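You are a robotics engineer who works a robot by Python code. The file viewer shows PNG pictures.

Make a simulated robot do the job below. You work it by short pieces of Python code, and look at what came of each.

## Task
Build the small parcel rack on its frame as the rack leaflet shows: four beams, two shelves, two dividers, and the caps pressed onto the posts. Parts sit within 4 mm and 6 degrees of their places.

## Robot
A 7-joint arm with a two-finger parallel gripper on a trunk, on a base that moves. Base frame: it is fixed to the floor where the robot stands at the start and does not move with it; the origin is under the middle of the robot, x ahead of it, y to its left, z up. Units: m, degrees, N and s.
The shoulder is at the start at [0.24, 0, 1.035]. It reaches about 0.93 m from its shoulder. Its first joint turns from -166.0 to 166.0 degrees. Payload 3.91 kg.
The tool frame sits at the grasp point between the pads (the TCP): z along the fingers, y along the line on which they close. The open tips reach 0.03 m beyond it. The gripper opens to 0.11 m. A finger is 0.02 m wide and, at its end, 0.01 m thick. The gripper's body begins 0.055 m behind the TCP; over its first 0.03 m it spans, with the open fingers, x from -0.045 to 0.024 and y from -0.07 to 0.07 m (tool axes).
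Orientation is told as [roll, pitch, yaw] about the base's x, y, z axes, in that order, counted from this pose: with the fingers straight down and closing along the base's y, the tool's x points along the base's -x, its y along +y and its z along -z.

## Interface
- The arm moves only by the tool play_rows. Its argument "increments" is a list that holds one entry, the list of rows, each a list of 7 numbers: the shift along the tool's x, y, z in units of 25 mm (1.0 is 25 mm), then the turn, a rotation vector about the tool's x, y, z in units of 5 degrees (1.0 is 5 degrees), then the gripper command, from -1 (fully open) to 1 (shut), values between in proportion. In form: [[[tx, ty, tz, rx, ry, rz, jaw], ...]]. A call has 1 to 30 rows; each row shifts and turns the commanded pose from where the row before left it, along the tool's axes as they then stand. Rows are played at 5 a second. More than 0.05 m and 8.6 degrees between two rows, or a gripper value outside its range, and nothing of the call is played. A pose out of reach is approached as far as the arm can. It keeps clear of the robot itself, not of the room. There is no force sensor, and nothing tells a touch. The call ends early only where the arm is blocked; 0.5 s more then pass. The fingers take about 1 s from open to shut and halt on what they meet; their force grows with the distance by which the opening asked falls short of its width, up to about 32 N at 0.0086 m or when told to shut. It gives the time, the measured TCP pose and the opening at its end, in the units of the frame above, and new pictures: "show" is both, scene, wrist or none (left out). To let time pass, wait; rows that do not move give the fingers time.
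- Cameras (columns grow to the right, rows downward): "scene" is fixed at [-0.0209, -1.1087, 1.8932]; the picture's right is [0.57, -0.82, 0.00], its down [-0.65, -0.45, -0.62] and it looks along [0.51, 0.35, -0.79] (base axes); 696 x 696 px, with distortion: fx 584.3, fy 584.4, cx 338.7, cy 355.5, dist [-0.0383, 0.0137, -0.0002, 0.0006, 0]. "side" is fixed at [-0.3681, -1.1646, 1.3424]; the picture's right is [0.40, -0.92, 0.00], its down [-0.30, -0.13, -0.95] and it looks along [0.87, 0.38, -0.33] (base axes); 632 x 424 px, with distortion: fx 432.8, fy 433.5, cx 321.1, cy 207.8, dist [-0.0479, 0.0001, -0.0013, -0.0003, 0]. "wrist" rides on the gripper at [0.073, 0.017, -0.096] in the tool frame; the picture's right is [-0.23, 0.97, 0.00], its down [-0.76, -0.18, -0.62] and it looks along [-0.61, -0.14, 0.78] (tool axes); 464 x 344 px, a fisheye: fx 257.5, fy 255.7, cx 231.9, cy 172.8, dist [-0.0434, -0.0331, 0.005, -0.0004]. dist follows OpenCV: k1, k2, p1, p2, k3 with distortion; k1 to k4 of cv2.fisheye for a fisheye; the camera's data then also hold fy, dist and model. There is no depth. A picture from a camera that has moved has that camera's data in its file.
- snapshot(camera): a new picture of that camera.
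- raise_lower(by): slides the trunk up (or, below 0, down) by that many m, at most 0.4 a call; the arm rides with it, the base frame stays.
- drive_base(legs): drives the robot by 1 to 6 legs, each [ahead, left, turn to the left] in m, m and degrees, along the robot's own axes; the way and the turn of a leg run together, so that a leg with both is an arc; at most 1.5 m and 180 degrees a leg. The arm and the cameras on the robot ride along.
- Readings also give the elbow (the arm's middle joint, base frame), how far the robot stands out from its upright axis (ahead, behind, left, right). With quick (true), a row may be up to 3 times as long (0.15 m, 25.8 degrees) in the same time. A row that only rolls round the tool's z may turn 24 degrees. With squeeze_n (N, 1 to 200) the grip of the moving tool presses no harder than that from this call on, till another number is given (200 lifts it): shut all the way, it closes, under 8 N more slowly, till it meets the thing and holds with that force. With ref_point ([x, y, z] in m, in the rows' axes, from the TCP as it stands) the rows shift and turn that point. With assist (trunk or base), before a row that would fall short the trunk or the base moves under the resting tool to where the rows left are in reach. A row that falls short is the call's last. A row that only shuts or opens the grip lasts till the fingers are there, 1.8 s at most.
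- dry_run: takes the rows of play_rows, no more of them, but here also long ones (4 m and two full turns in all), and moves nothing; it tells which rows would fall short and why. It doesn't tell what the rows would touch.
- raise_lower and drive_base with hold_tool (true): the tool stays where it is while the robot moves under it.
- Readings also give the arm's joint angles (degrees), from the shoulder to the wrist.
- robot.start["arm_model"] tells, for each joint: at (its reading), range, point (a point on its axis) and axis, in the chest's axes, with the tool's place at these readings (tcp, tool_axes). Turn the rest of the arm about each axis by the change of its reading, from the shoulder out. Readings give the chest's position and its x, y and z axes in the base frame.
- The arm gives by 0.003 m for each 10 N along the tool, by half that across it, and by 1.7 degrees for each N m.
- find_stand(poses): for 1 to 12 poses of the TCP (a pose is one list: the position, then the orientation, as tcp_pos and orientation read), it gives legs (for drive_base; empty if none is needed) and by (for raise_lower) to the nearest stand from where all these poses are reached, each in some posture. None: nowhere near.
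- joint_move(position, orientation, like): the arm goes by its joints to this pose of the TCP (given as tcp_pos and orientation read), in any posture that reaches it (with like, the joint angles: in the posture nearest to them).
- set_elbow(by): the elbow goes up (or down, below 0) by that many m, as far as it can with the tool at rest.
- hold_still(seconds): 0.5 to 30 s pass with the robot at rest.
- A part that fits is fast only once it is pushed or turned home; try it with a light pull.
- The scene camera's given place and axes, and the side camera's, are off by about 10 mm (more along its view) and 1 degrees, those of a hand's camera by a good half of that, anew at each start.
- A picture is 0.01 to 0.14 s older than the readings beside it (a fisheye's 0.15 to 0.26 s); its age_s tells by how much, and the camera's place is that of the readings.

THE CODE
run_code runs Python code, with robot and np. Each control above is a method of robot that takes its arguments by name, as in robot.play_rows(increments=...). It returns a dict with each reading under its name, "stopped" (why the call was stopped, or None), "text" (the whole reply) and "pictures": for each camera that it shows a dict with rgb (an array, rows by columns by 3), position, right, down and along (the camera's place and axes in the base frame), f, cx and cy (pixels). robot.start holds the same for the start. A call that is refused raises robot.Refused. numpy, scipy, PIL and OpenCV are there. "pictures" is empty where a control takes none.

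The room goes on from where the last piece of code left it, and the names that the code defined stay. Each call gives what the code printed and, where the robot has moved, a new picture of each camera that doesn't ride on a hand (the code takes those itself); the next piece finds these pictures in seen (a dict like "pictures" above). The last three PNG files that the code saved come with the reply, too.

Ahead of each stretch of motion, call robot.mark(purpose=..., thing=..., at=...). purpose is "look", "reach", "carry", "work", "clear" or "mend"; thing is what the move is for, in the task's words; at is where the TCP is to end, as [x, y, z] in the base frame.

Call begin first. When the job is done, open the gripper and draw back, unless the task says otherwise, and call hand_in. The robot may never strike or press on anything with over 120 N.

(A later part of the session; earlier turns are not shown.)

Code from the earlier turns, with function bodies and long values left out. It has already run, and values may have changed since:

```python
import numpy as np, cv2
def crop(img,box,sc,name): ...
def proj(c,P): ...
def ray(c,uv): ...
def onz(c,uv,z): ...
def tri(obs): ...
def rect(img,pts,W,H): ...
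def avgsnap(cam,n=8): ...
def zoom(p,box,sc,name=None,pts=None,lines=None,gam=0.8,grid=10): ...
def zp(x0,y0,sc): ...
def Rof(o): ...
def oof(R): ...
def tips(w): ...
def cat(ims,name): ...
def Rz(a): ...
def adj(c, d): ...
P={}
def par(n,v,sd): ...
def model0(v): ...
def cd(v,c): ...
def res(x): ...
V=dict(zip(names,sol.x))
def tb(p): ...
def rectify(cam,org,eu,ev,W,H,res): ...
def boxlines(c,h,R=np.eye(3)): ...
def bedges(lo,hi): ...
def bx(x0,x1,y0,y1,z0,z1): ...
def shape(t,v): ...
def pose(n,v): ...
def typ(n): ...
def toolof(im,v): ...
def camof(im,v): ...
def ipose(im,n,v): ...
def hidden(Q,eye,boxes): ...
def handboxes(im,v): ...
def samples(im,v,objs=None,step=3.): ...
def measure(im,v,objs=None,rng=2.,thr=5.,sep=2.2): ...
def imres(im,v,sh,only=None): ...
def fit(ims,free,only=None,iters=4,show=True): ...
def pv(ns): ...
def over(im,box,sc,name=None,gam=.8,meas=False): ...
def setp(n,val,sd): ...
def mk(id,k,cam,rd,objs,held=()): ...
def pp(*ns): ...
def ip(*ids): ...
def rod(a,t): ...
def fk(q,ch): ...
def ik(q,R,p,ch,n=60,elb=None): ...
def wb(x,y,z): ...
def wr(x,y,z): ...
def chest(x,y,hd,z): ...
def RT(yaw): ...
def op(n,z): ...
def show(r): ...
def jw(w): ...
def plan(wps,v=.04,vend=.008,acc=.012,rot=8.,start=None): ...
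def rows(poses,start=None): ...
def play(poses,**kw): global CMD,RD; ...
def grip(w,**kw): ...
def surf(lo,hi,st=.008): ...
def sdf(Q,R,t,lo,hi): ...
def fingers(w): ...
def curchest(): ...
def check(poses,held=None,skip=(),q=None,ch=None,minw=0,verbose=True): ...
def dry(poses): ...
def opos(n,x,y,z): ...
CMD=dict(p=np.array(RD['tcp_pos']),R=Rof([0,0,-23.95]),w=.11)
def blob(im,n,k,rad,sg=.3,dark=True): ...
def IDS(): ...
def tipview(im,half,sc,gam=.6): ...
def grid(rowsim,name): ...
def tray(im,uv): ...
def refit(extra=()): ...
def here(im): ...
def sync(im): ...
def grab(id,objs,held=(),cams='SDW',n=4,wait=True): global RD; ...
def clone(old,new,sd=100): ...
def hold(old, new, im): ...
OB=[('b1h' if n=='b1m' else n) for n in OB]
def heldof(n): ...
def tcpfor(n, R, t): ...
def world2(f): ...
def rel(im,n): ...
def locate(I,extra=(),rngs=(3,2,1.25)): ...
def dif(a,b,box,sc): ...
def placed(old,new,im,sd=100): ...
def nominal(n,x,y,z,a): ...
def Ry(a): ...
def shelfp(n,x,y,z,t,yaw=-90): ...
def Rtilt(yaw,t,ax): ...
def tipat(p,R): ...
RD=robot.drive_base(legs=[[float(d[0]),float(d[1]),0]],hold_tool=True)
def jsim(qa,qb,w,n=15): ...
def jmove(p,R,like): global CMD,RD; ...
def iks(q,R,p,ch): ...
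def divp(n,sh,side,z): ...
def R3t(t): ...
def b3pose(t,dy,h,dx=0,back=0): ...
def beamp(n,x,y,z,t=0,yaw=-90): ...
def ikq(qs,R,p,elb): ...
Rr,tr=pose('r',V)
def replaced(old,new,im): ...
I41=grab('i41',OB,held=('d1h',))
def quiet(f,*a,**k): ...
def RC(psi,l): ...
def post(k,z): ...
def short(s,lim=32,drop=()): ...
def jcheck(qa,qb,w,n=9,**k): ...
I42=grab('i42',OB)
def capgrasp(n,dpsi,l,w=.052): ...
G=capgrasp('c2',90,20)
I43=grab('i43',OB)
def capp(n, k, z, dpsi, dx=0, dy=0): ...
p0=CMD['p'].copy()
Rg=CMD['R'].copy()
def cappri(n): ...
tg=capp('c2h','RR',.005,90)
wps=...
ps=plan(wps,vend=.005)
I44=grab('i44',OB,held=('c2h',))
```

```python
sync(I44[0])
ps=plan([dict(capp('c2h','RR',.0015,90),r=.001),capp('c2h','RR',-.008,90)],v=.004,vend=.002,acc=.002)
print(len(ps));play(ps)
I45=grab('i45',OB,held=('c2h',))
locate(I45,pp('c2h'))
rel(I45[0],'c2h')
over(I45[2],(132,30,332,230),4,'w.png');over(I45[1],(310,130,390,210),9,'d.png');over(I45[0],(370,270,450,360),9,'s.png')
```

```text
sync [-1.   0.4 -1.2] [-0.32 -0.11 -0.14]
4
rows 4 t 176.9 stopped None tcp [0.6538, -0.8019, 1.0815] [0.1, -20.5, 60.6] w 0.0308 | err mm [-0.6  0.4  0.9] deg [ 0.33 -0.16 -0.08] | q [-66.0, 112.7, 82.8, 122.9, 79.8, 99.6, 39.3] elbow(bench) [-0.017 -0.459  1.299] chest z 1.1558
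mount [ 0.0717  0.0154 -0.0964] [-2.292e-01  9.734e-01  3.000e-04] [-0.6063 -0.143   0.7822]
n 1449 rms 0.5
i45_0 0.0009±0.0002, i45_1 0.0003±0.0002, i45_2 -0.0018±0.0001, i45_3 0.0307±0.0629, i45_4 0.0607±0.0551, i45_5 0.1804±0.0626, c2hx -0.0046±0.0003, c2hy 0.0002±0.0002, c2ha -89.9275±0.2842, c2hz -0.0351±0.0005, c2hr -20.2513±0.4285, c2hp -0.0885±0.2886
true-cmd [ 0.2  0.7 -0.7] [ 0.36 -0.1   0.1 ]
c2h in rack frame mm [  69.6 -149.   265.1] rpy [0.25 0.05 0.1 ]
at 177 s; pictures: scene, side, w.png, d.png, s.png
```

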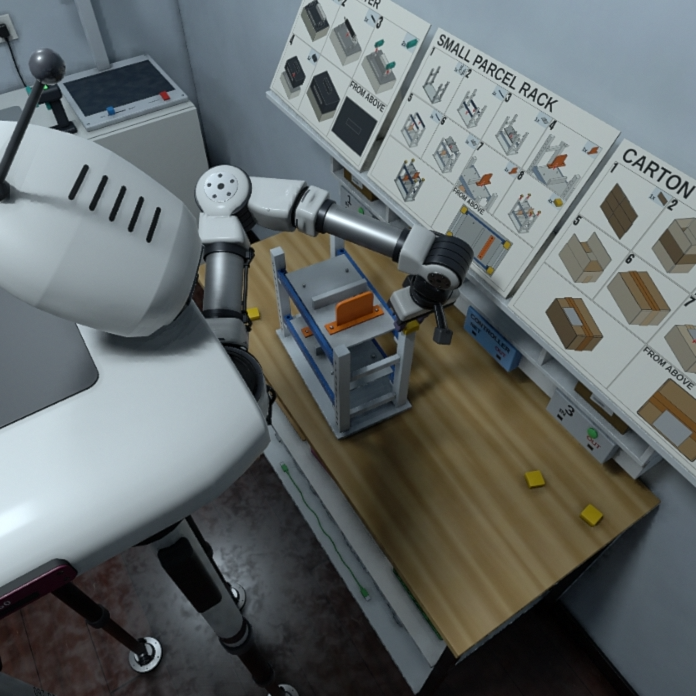

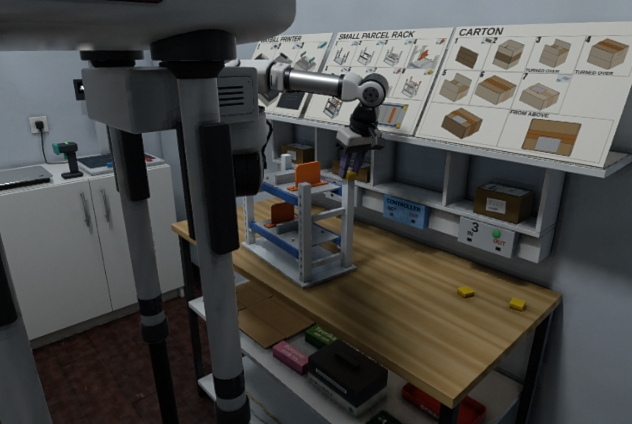

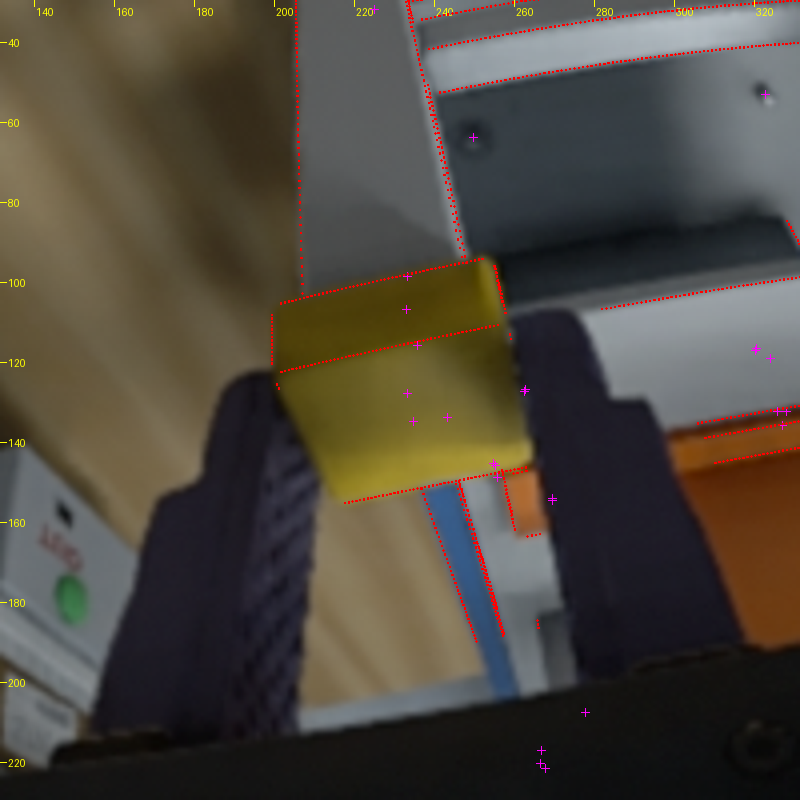

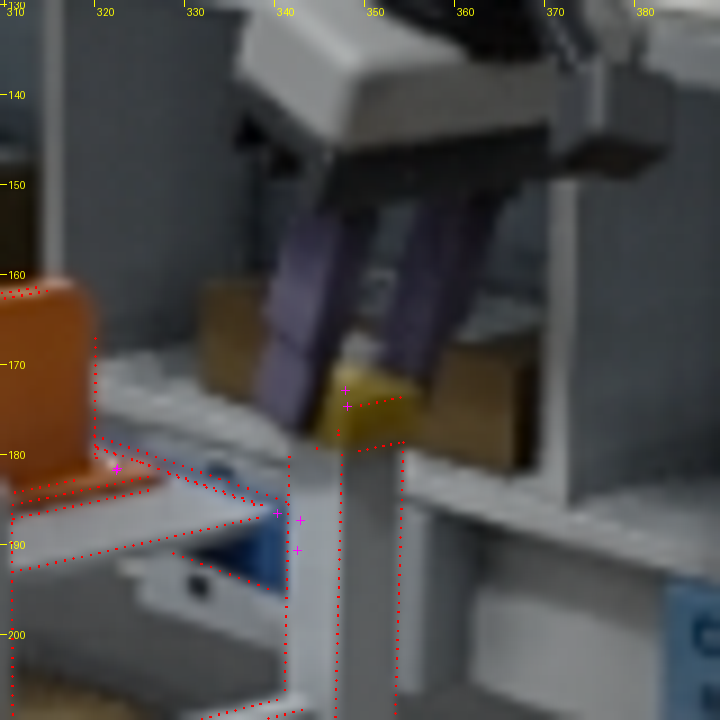

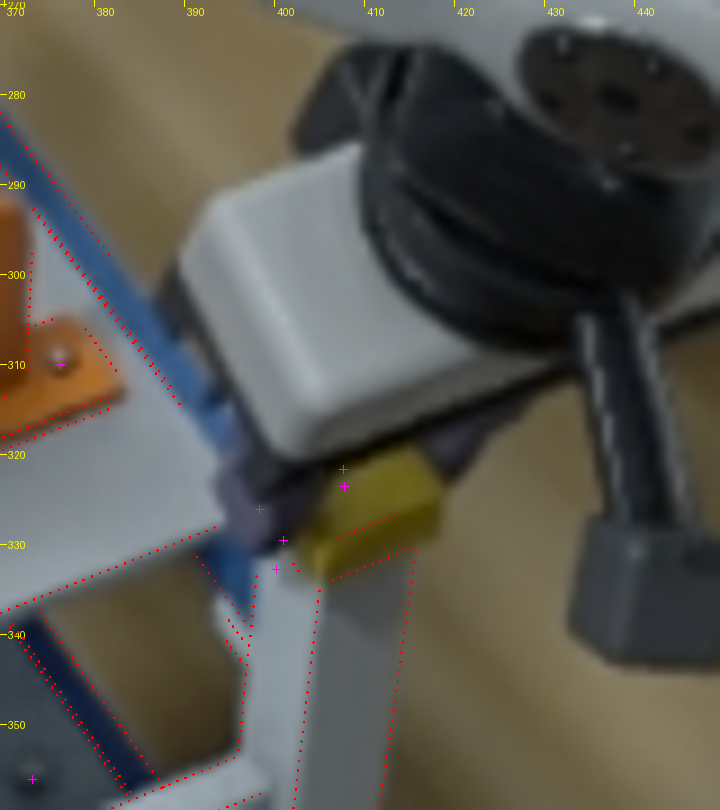

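```python
sync(I45[0])
def pressdir(R):
    z=R[:,2];d=np.array([0,0,-1.]);c=.5*(d+z*(z@d));return c/-c[2]
seat=capp('c2h','RR',-.010,90,0,.0003)
u=pressdir(seat['R']);print(u)
robot.mark(purpose='work',thing='cap for the rear right post',at=[float(x) for x in seat['p']])
ps=[dict(seat,p=seat['p']+u*d) for d in (.001,.0035,.006,.008)]
play(ps)
I46=grab('i46',OB,held=('c2h',))
locate(I46,pp('c2h'))
rel(I46[0],'c2h')
over(I46[2],(132,30,332,230),4,'w.png');over(I46[1],(310,130,390,210),9,'d.png')
```

```text
sync [ 0.2  0.7 -0.7] [ 0.36 -0.1   0.1 ]
[ 0.0837029   0.15108154 -1.        ]
rows 4 t 178.3 stopped None tcp [0.655, -0.8027, 1.079] [0.3, -20.4, 60.5] w 0.0308 | err mm [-0.3 -1.8  8.5] deg [ 0.21  0.08 -0.12] | q [-65.7, 112.5, 83.1, 122.5, 79.9, 99.6, 39.4] elbow(bench) [-0.014 -0.461  1.298] chest z 1.1569
t: 178.3
tcp_pos: [0.655, -0.8027, 1.079]
orientation: [0.3, -20.4, 60.5]
grip_width: 0.0308
joint angles: [-65.7, 112.5, 83.1, 122.5, 79.9, 99.6, 39.4]
elbow: [0.5298, -0.517, 1.2977]
joints allow a turn about the tool's z of: [130.0, -210.0]
trunk travel left (down, up): [-0.67, 0.012]
robot x, y, heading: [0.0401, -0.6194, -23.4]
stands out: [0.693, 0.34, 0.362, 0.34]
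chest position: [0.1685, -0.6738, 1.1569]
chest axes: [[0.9173, -0.3982, 0.0011], [0.3982, 0.9173, -0.0001], [-0.001, 0.0006, 1.0]]
mount [ 0.0719  0.0176 -0.0975] [-0.2249  0.9743 -0.0013] [-0.607  -0.139   0.7824]
n 1468 rms 0.53
i46_0 0.0000±0.0002, i46_1 0.0007±0.0002, i46_2 -0.0003±0.0001, i46_3 0.0268±0.0579, i46_4 0.0532±0.0541, i46_5 0.2729±0.0627, c2hx -0.0046±0.0003, c2hy 0.0002±0.0001, c2ha -89.9222±0.2815, c2hz -0.0352±0.0005, c2hr -20.3962±0.4371, c2hp -0.0896±0.2866
true-cmd [-0.2 -1.3  8.2] [0.28 0.   0.12]
c2h in rack frame mm [  70.2 -149.1  263.9] rpy [0.1  0.14 0.13]
at 179 s; pictures: scene, side, w.png, d.png
```

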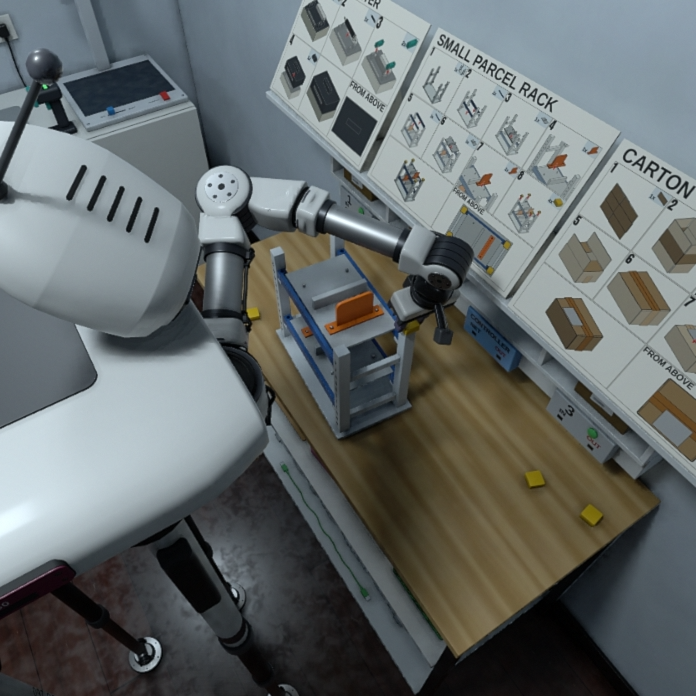

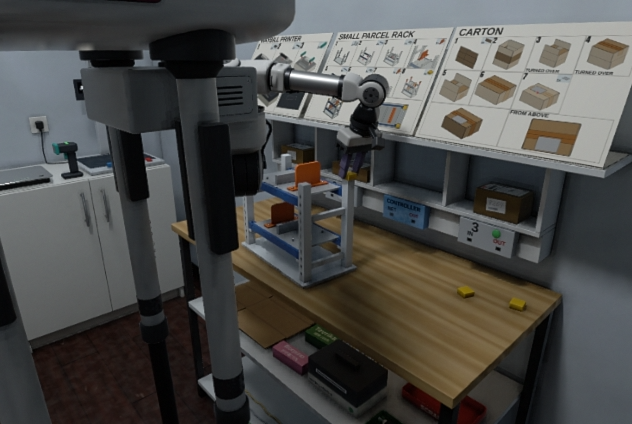

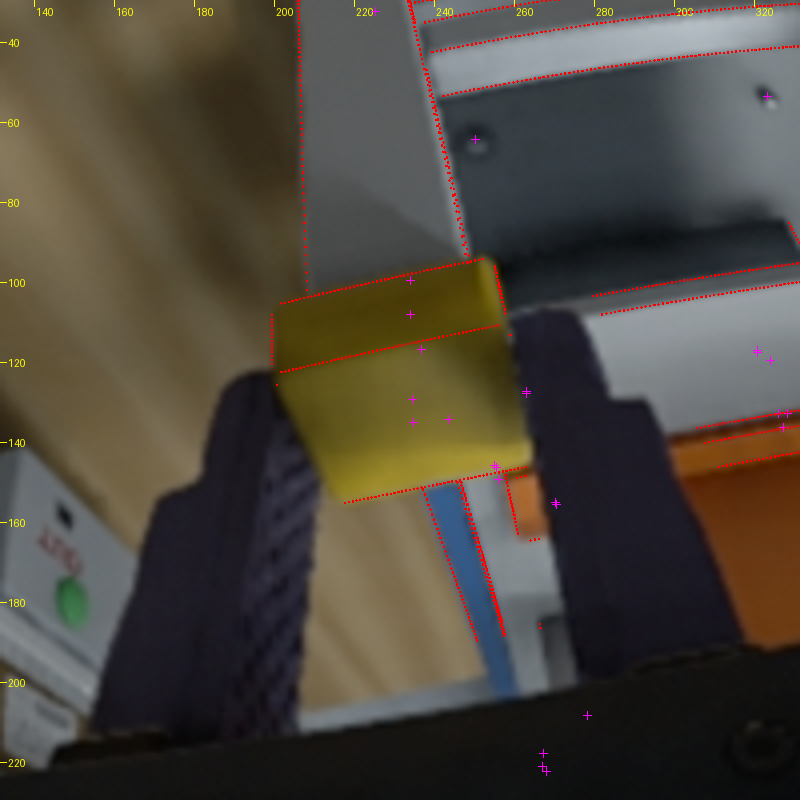

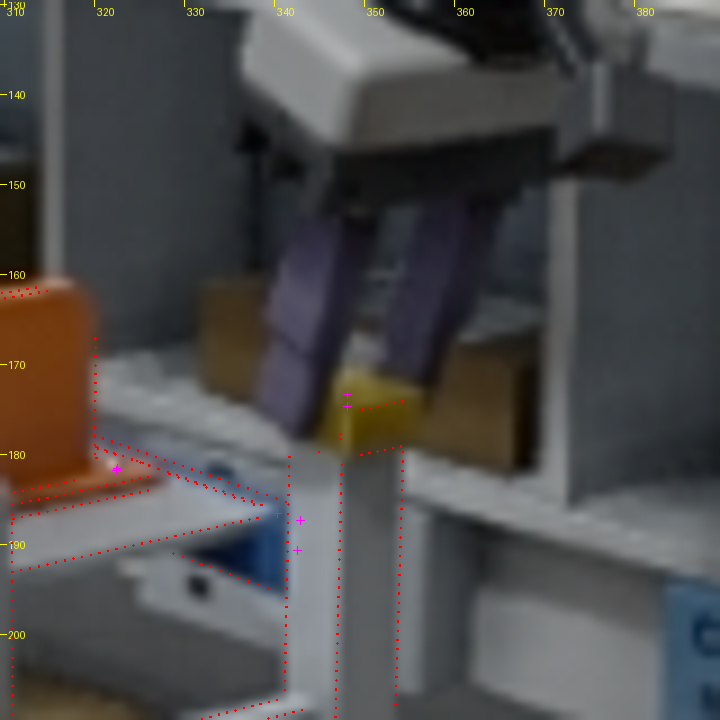

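```python
play([dict(seat,p=seat['p']+u*d) for d in (.003,-.0022)])
I47=grab('i47',OB,held=('c2h',))
locate(I47,pp('c2h'))
rel(I47[0],'c2h')
over(I47[2],(132,30,332,230),4,'w.png')
```

```text
rows 2 t 179.7 stopped None tcp [0.6545, -0.8029, 1.0817] [0.4, -20.4, 60.6] w 0.0308 | err mm [ 0.1 -0.5  1. ] deg [0.26 0.16 0.02] | q [-65.8, 112.8, 82.6, 122.4, 79.5, 99.8, 39.5] elbow(bench) [-0.012 -0.464  1.296] chest z 1.1559
mount [ 0.072   0.0174 -0.098 ] [-2.284e-01  9.736e-01  8.000e-04] [-0.6063 -0.1429  0.7822]
n 1457 rms 0.52
i47_0 0.0008±0.0002, i47_1 0.0005±0.0002, i47_2 -0.0004±0.0002, i47_3 0.0281±0.0622, i47_4 0.0254±0.0542, i47_5 0.1236±0.0614, c2hx -0.0047±0.0003, c2hy 0.0003±0.0002, c2ha -89.9403±0.2862, c2hz -0.0349±0.0005, c2hr -20.4157±0.4258, c2hp -0.0911±0.2897
true-cmd [ 1.  -0.   0.8] [0.29 0.19 0.14]
c2h in rack frame mm [  70.5 -149.6  267. ] rpy [-0.    0.3   0.13]
at 180 s; pictures: scene, side, w.png
```

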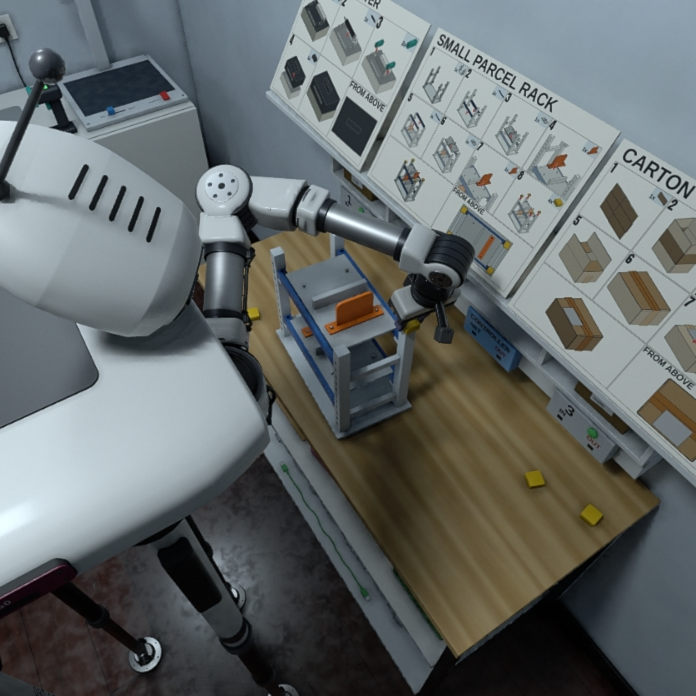

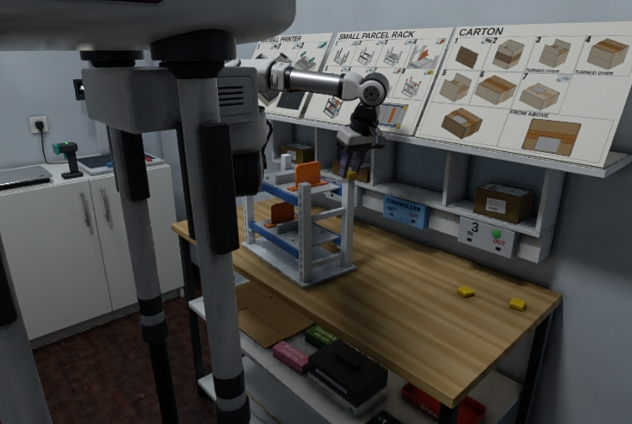

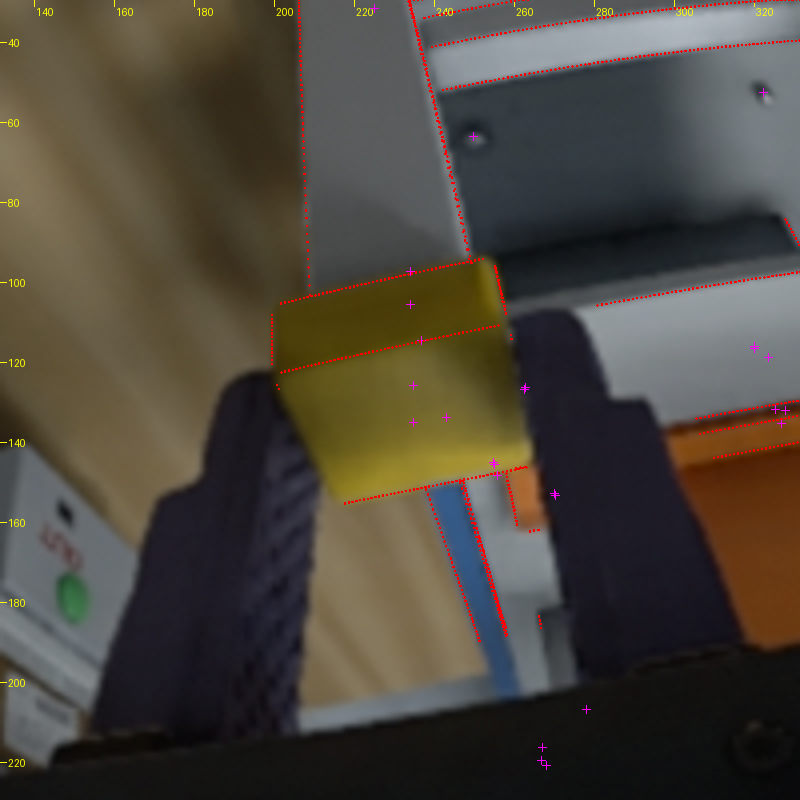

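```python
sync(I47[0])
seat=capp('c2h','RR',-.0098,90)
play([dict(seat,p=seat['p']+u*d) for d in (.001,.005,.009,.012,.014)])
I48=grab('i48',OB,held=('c2h',))
for a in 'xz': P['c2h'+a][1]=.003
P['c2hr'][1]=2
locate(I48,pp('c2h'))
rel(I48[0],'c2h')
over(I48[2],(132,30,332,230),4,'w.png');over(I48[1],(310,130,390,210),9,'d.png')
```

```text
sync [ 1.  -0.   0.8] [0.29 0.19 0.14]
rows 5 t 181.5 stopped None tcp [0.6535, -0.8017, 1.0796] [-0.7, -20.8, 60.9] w 0.0309 | err mm [-2.2 -1.5 15.1] deg [-0.04 -0.85 -0.08] | q [-65.9, 112.6, 83.1, 123.3, 80.8, 99.2, 38.7] elbow(bench) [-0.017 -0.459  1.298] chest z 1.1562
t: 181.5
tcp_pos: [0.6535, -0.8017, 1.0796]
orientation: [-0.7, -20.8, 60.9]
grip_width: 0.0309
joint angles: [-65.9, 112.6, 83.1, 123.3, 80.8, 99.2, 38.7]
elbow: [0.5279, -0.514, 1.2984]
joints allow a turn about the tool's z of: [130.0, -210.0]
trunk travel left (down, up): [-0.67, 0.012]
robot x, y, heading: [0.0401, -0.6194, -23.4]
stands out: [0.691, 0.34, 0.362, 0.34]
chest position: [0.1656, -0.6731, 1.1562]
chest axes: [[0.9172, -0.3983, 0.0022], [0.3983, 0.9172, 0.0001], [-0.002, 0.0008, 1.0]]
mount [ 0.0726  0.0158 -0.0967] [-2.267e-01  9.739e-01 -9.000e-04] [-0.6066 -0.1405  0.7825]
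n 1479 rms 0.52
i48_0 0.0004±0.0002, i48_1 0.0000±0.0002, i48_2 -0.0015±0.0001, i48_3 -0.0191±0.0584, i48_4 0.0545±0.0540, i48_5 0.1563±0.0619, c2hx -0.0047±0.0004, c2hy 0.0002±0.0002, c2ha -89.9749±0.2794, c2hz -0.0347±0.0007, c2hr -21.0880±0.6251, c2hp -0.0563±0.2871
true-cmd [-1.8 -1.4 13.6] [-0.05 -0.8   0.08]
c2h in rack frame mm [  69.4 -149.4  263.8] rpy [-0.33 -0.68  0.05]
at 182 s; pictures: scene, side, w.png, d.png
```

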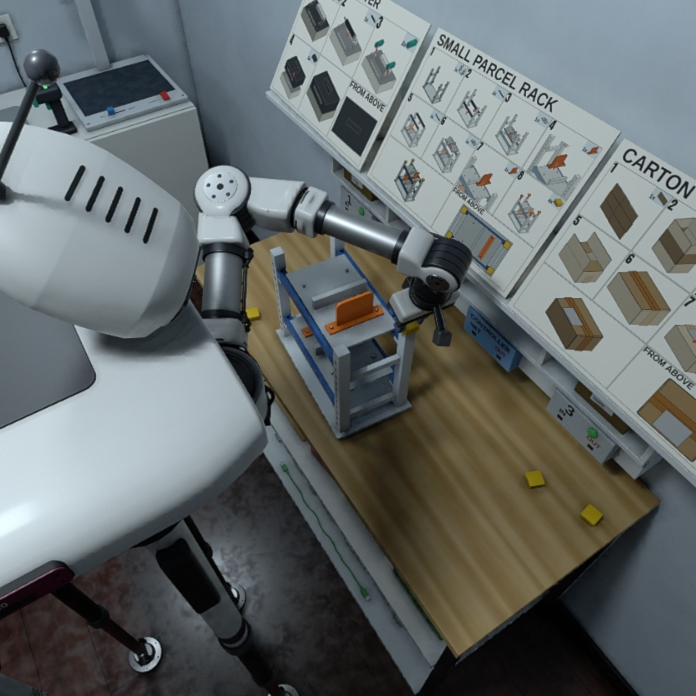

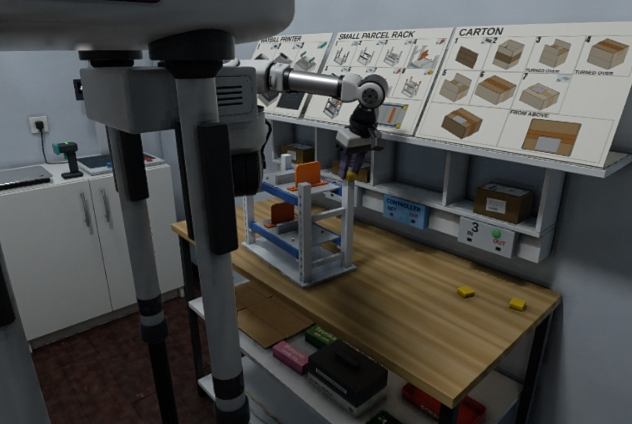

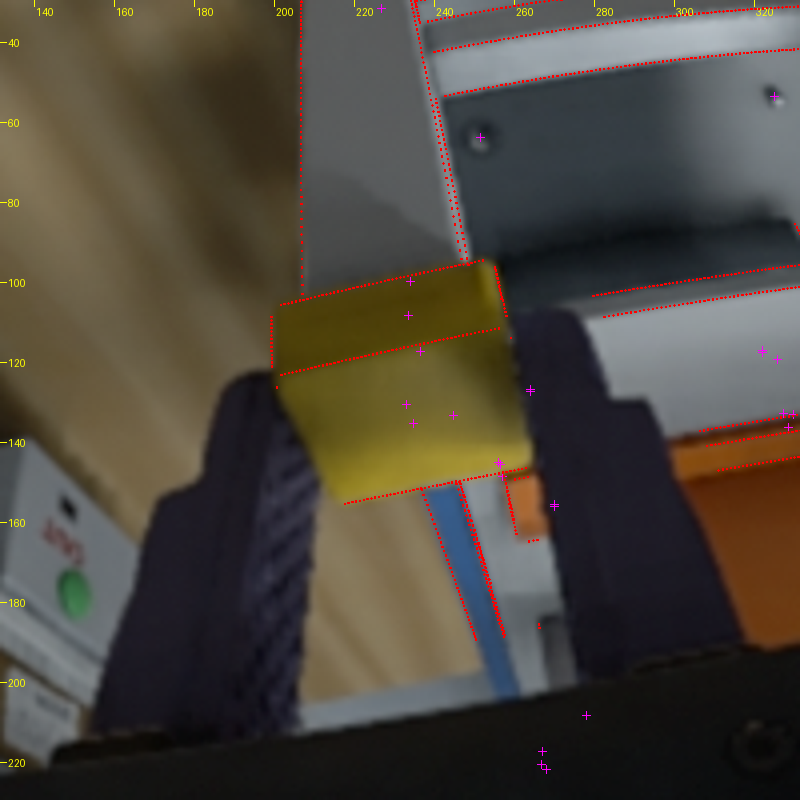

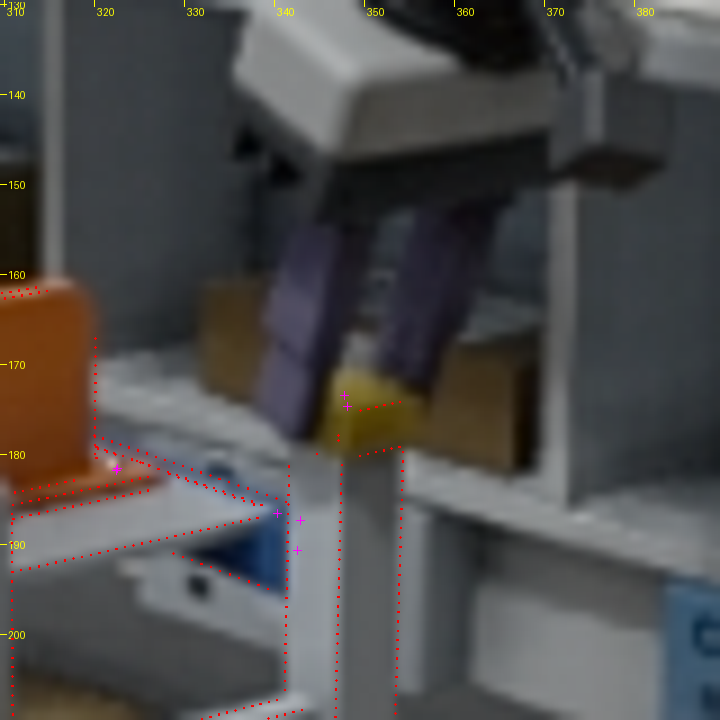

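```python
play([dict(seat,p=seat['p']+u*d) for d in (.008,.003,.0005,-.0014)])
I49=grab('i49',OB,held=('c2h',))
locate(I49,pp('c2h'))
rel(I49[0],'c2h')
over(I49[2],(132,30,332,230),4,'w.png')
```

```text
rows 4 t 183.3 stopped None tcp [0.6551, -0.802, 1.08] [-0.2, -20.4, 60.9] w 0.0308 | err mm [0.7 0.5 0.1] deg [-0.16 -0.25  0.1 ] | q [-66.1, 112.4, 82.1, 122.8, 79.8, 100.1, 39.1] elbow(bench) [-0.014 -0.464  1.293] chest z 1.1537
mount [ 0.0728  0.018  -0.0979] [-2.282e-01  9.736e-01  9.000e-04] [-0.6067 -0.1429  0.782 ]
n 1460 rms 0.49
i49_0 -0.0006±0.0002, i49_1 0.0000±0.0002, i49_2 -0.0003±0.0001, i49_3 0.1184±0.0592, i49_4 0.0733±0.0545, i49_5 0.1170±0.0622, c2hx -0.0048±0.0004, c2hy 0.0002±0.0002, c2ha -89.9905±0.2854, c2hz -0.0345±0.0007, c2hr -21.1499±0.6424, c2hp -0.0395±0.2900
true-cmd [ 0.1  0.4 -0.1] [-0.04 -0.18  0.21]
c2h in rack frame mm [  69.9 -149.8  265.6] rpy [-0.68 -0.11  0.19]
at 184 s; pictures: scene, side, w.png
```

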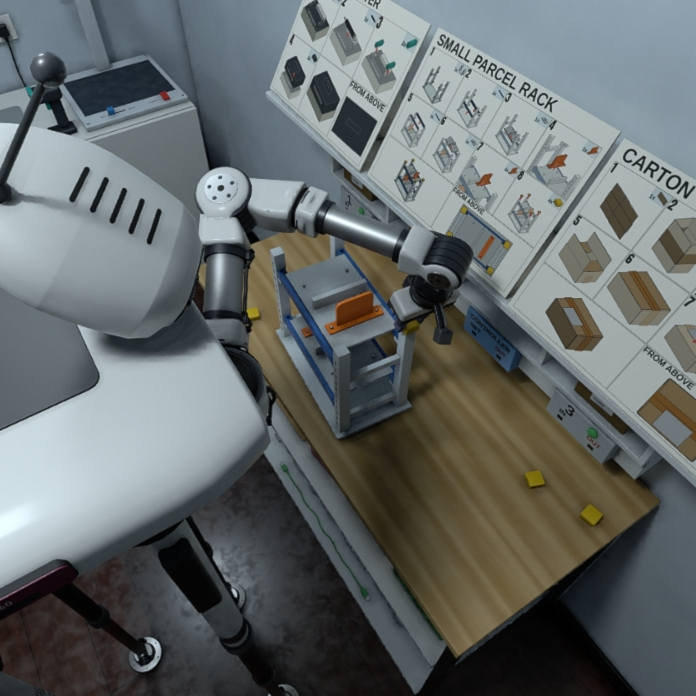

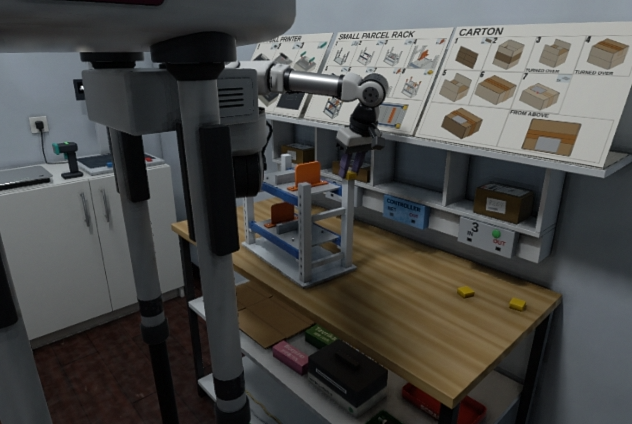

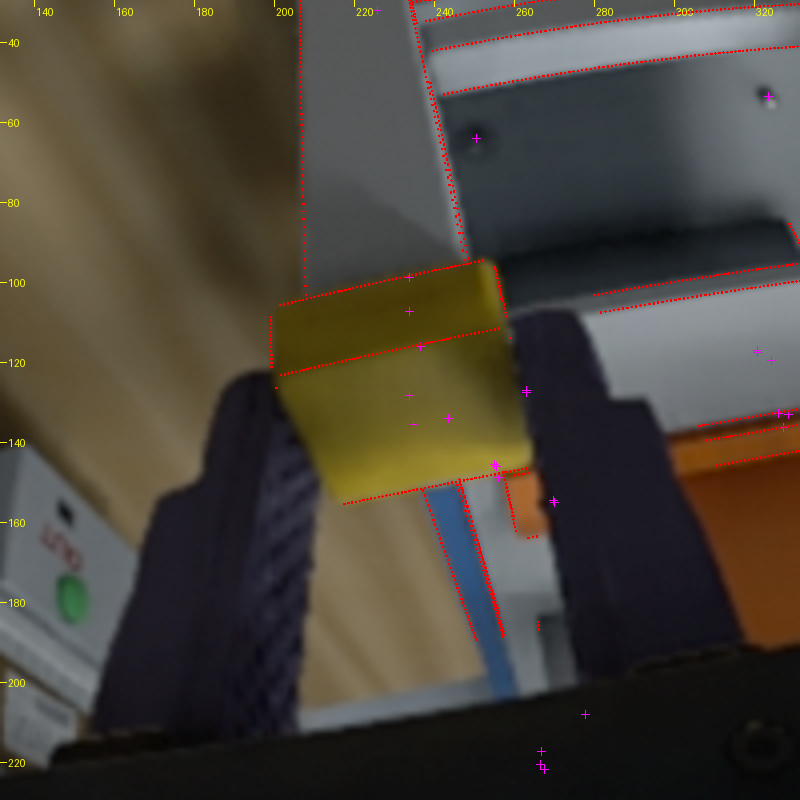

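```python
import cv2
from PIL import Image
def avg(cam,n=12):
    return np.mean([robot.snapshot(camera=cam)['pictures'][cam]['rgb'].astype(float) for _ in range(n)],0)
S_=avg('scene');D_=avg('side')
def crop(a,b,s,name):
    x0,y0,x1,y1=b;c=cv2.resize(a[y0:y1,x0:x1],None,fx=s,fy=s,interpolation=cv2.INTER_LANCZOS4)
    c=c+1.0*(c-cv2.GaussianBlur(c,(0,0),s*.9));Image.fromarray(np.clip(c*1.2,0,255).astype(np.uint8)).save(name)
crop(S_,(380,50,620,290),4,'a.png');crop(S_,(490,130,600,250),8,'b.png');crop(D_,(305,25,455,135),7,'c.png')
```

```text
at 184 s; pictures: a.png, b.png, c.png
```

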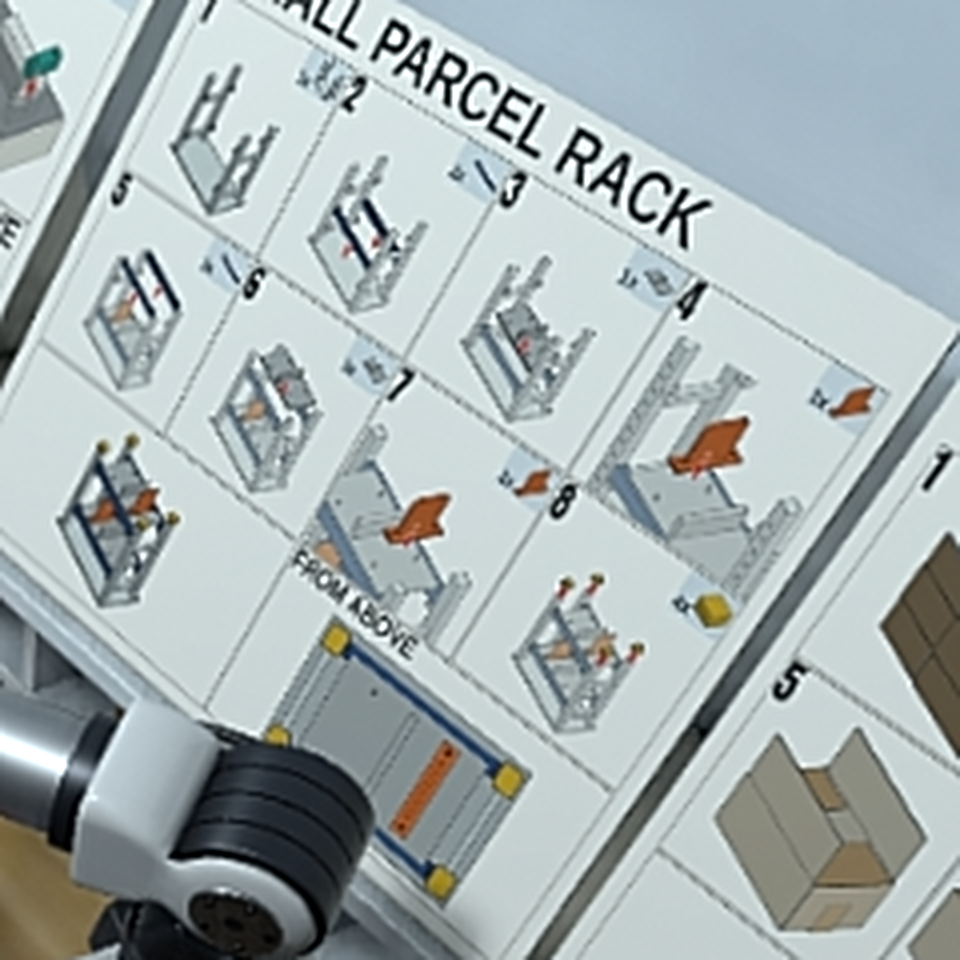

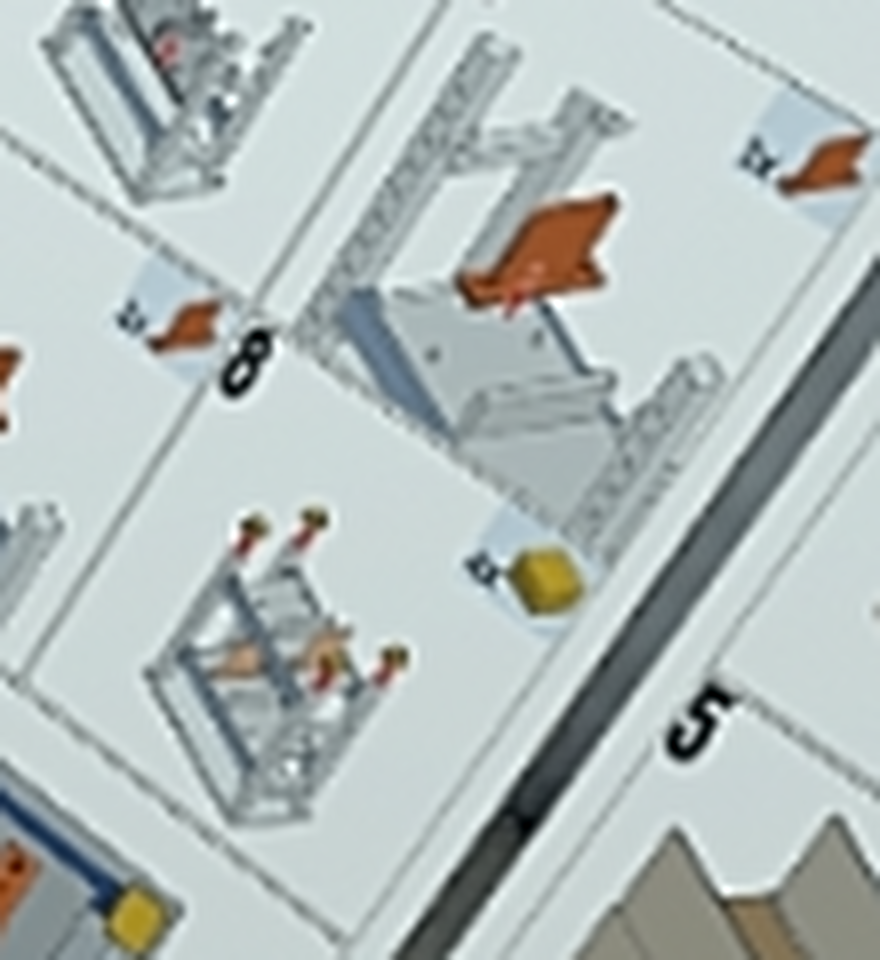

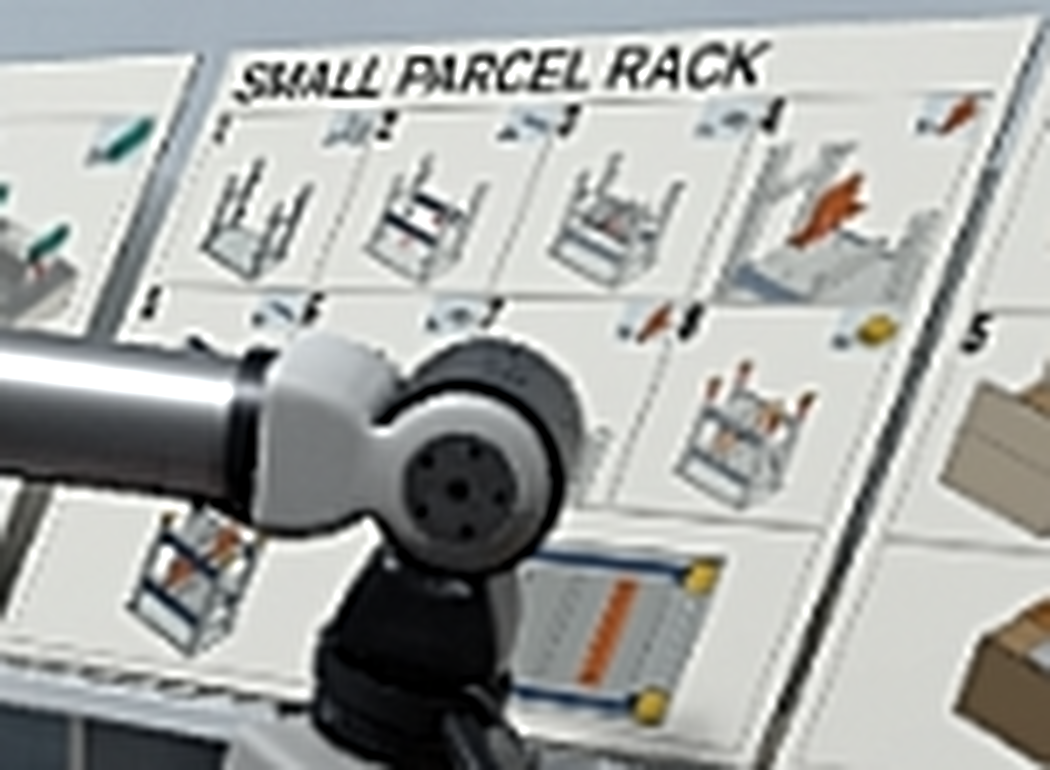

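```python
sync(I49[0])
seat=capp('c2h','RR',-.0098,90)
play([dict(seat,p=seat['p']+u*d) for d in (.003,.008,.012,.014,.014,.014,.008,.003,.0015)])
play([dict(seat,p=seat['p']+u*.0015)]*2,squeeze_n=1.0)
play([dict(seat,p=seat['p']+[0,0,z]) for z in (.001,.0035)])
I50=grab('i50',OB,held=('c2h',))
sv={k:V[k] for k in pp('c2h')}
P['c2hz'][1]=.01;P['c2hx'][1]=.005
locate(I50,pp('c2h'),rngs=(6,4,3,2,1.25))
rel(I50[0],'c2h')
over(I50[2],(132,30,332,230),4,'w.png');over(I50[1],(310,130,390,210),9,'d.png')
```

```text
sync [ 0.1  0.4 -0.1] [-0.04 -0.18  0.21]
rows 9 t 185.7 stopped None tcp [0.6549, -0.8019, 1.0786] [-0.4, -21.1, 60.6] w 0.0308 | err mm [0.5 0.3 2. ] deg [-0.25 -0.34 -0.31] | q [-65.8, 112.6, 82.5, 123.1, 80.4, 100.1, 38.9] elbow(bench) [-0.014 -0.462  1.297] chest z 1.1537
rows 2 t 186.8 stopped None tcp [0.6549, -0.8034, 1.079] [-0.1, -21.2, 60.5] w 0.0315 | err mm [ 0.5 -1.2  2.4] deg [-0.02 -0.14 -0.3 ] | q [-65.5, 112.7, 82.8, 123.0, 80.4, 100.2, 38.8] elbow(bench) [-0.015 -0.462  1.297] chest z 1.154
rows 2 t 187.4 stopped None tcp [0.653, -0.8037, 1.0821] [-0.1, -21.1, 60.5] w 0.0315 | err mm [-1.3 -1.2  0.5] deg [-0.11 -0.09 -0.3 ] | q [-65.7, 112.9, 82.3, 122.9, 80.0, 100.3, 39.0] elbow(bench) [-0.016 -0.462  1.299] chest z 1.154
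mount [ 0.0709  0.0164 -0.0961] [-0.2262  0.9741 -0.0021] [-0.6074 -0.1394  0.7821]
n 1483 rms 0.51
i50_0 0.0012±0.0002, i50_1 0.0010±0.0002, i50_2 -0.0012±0.0001, i50_3 -0.0283±0.0580, i50_4 0.0450±0.0550, i50_5 0.2113±0.0608, c2hx -0.0044±0.0004, c2hy 0.0004±0.0002, c2ha -89.9895±0.2853, c2hz -0.0333±0.0007, c2hr -21.9779±0.5621, c2hp -0.1023±0.2913
true-cmd [-0.1 -0.2 -0.6] [-0.05 -0.1  -0.09]
c2h in rack frame mm [  69.8 -150.2  268.1] rpy [-0.82 -0.17 -0.11]
at 188 s; pictures: scene, side, w.png, d.png
```

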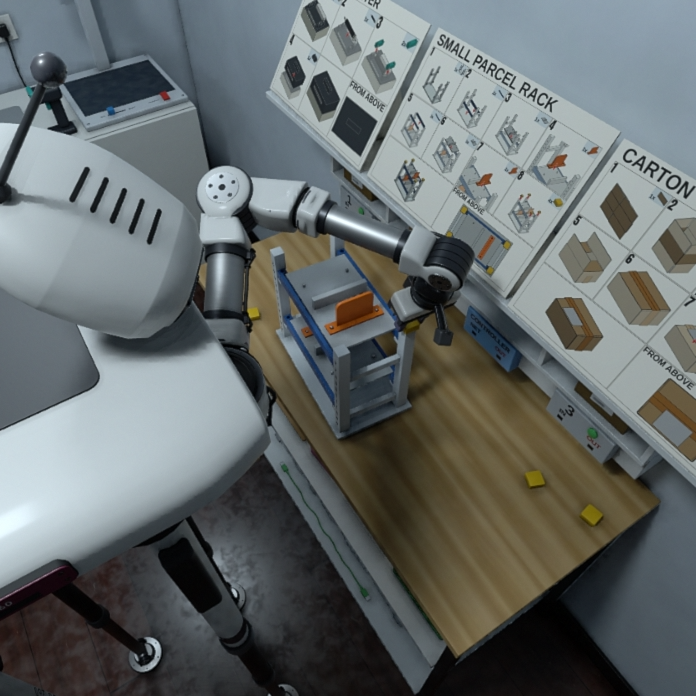

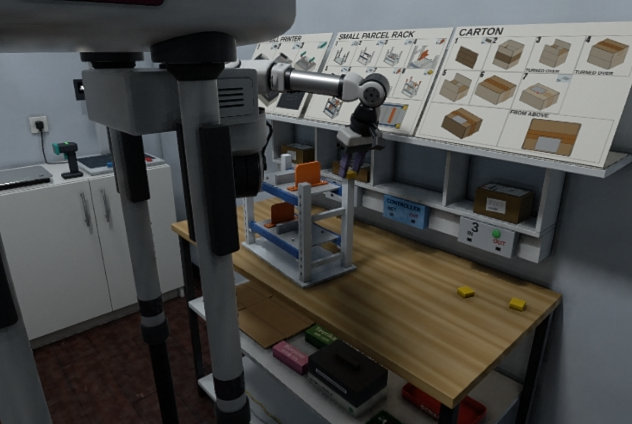

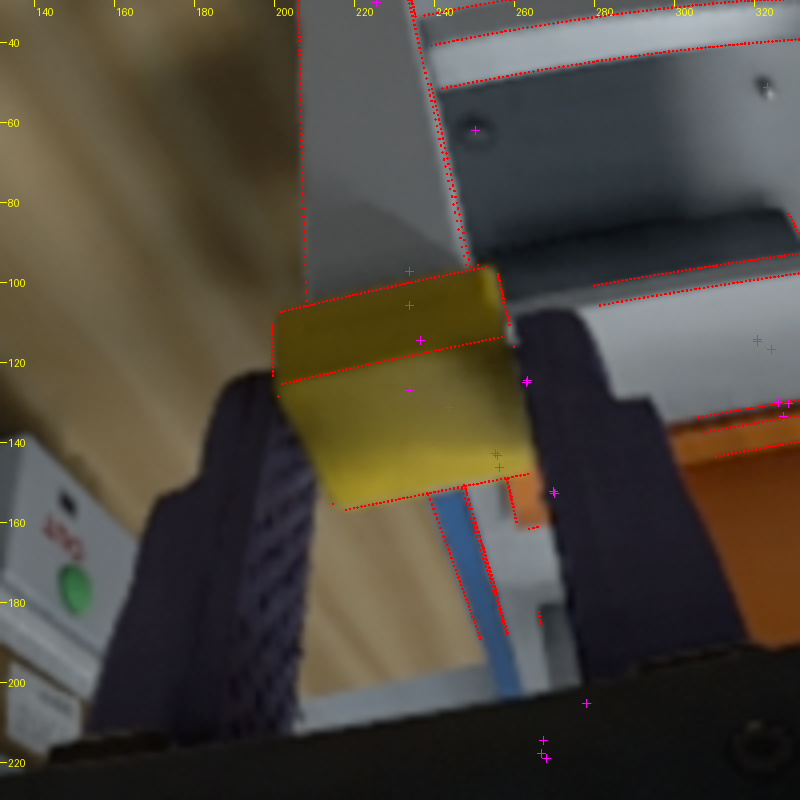

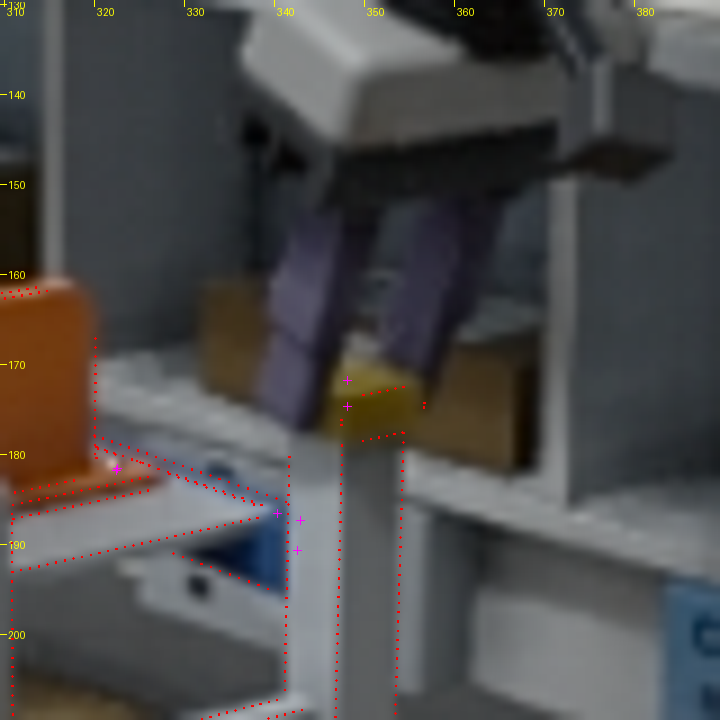

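```python
sync(I50[0])
seat=capp('c2h','RR',-.0098,90)
robot.mark(purpose='mend',thing='cap for the rear right post',at=[float(x) for x in seat['p']])
play([seat,dict(seat,w=.044)],squeeze_n=200)
captop=lambda k,z=0: post(k,.2775+z)
Rv=RT(V['ra']+90)
up=dict(tipat(captop('RR',.009),Rv),w=.044)
ps=plan([dict(tipat(captop('RR',.006),RC(V['ra']+90,14)),w=.044,r=.003),up],v=.01,rot=7)
check(ps)
play(ps+[dict(up,w=0)])
OB[OB.index('c2h')]='c2p'
for a,x,s_ in zip('xyzrpa',list(post('RR',.2639))+[0,0,V['ra']],(.002,.002,.003,1,1,2)): setp('c2p'+a,x,s_)
I51=grab('i51',OB)
locate(I51,pp('c2p'))
rel(I51[0],'c2p')
over(I51[2],(132,0,332,200),4,'w.png');over(I51[1],(310,130,390,210),9,'d.png');over(I51[0],(370,270,450,360),9,'s.png')
```

```text
sync [-0.1 -0.2 -0.6] [-0.05 -0.1  -0.09]
rows 2 t 188.8 stopped None tcp [0.6526, -0.8046, 1.0777] [-0.1, -21.7, 60.5] w 0.0449 | err mm [-1.7 -1.7  1. ] deg [-0.34 -0.03 -0.32] | q [-65.1, 112.9, 83.0, 123.2, 80.4, 100.3, 38.4] elbow(bench) [-0.011 -0.463  1.301] chest z 1.154
rows 4 ik err 0.0000 q end [-73. 104.  75. 118.  71.  97.  48.] min [-73. 104.  75. 118.  71.  97.  41.] max [-67. 111.  80. 122.  78. 100.  48.] elbow [-0.05 -0.43  1.25]
  clear mm: fingers-r 10@0, body-ledge 37@3
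rows 5 t 191.1 stopped None tcp [0.6562, -0.7976, 1.0976] [0.0, 0.4, 60.6] w 0.0 | err mm [-1.8 -2.2  0.9] deg [-0.35  0.2  -0.16] | q [-73.3, 103.8, 74.4, 117.9, 70.1, 96.5, 48.4] elbow(bench) [-0.051 -0.426  1.248] chest z 1.154
mount [ 0.0722  0.0184 -0.0976] [-0.2288  0.9735  0.0022] [-0.6065 -0.1443  0.7819]
n 1477 rms 0.49
i51_0 0.0009±0.0002, i51_1 0.0007±0.0002, i51_2 -0.0002±0.0002, i51_3 0.0816±0.0600, i51_4 -0.0147±0.0579, i51_5 -0.0286±0.0651, c2px 0.6578±0.0003, c2py -0.7954±0.0003, c2pa -29.7616±0.9055, c2pz 1.0449±0.0005, c2pr 0.7580±0.7493, c2pp -0.2350±0.8354
true-cmd [-0.9 -1.6  0.7] [-0.27  0.18 -0.19]
c2p in rack frame mm [  69.7 -150.   264.6] rpy [ 0.76 -0.24 -0.52]
at 192 s; pictures: scene, side, w.png, d.png, s.png
```

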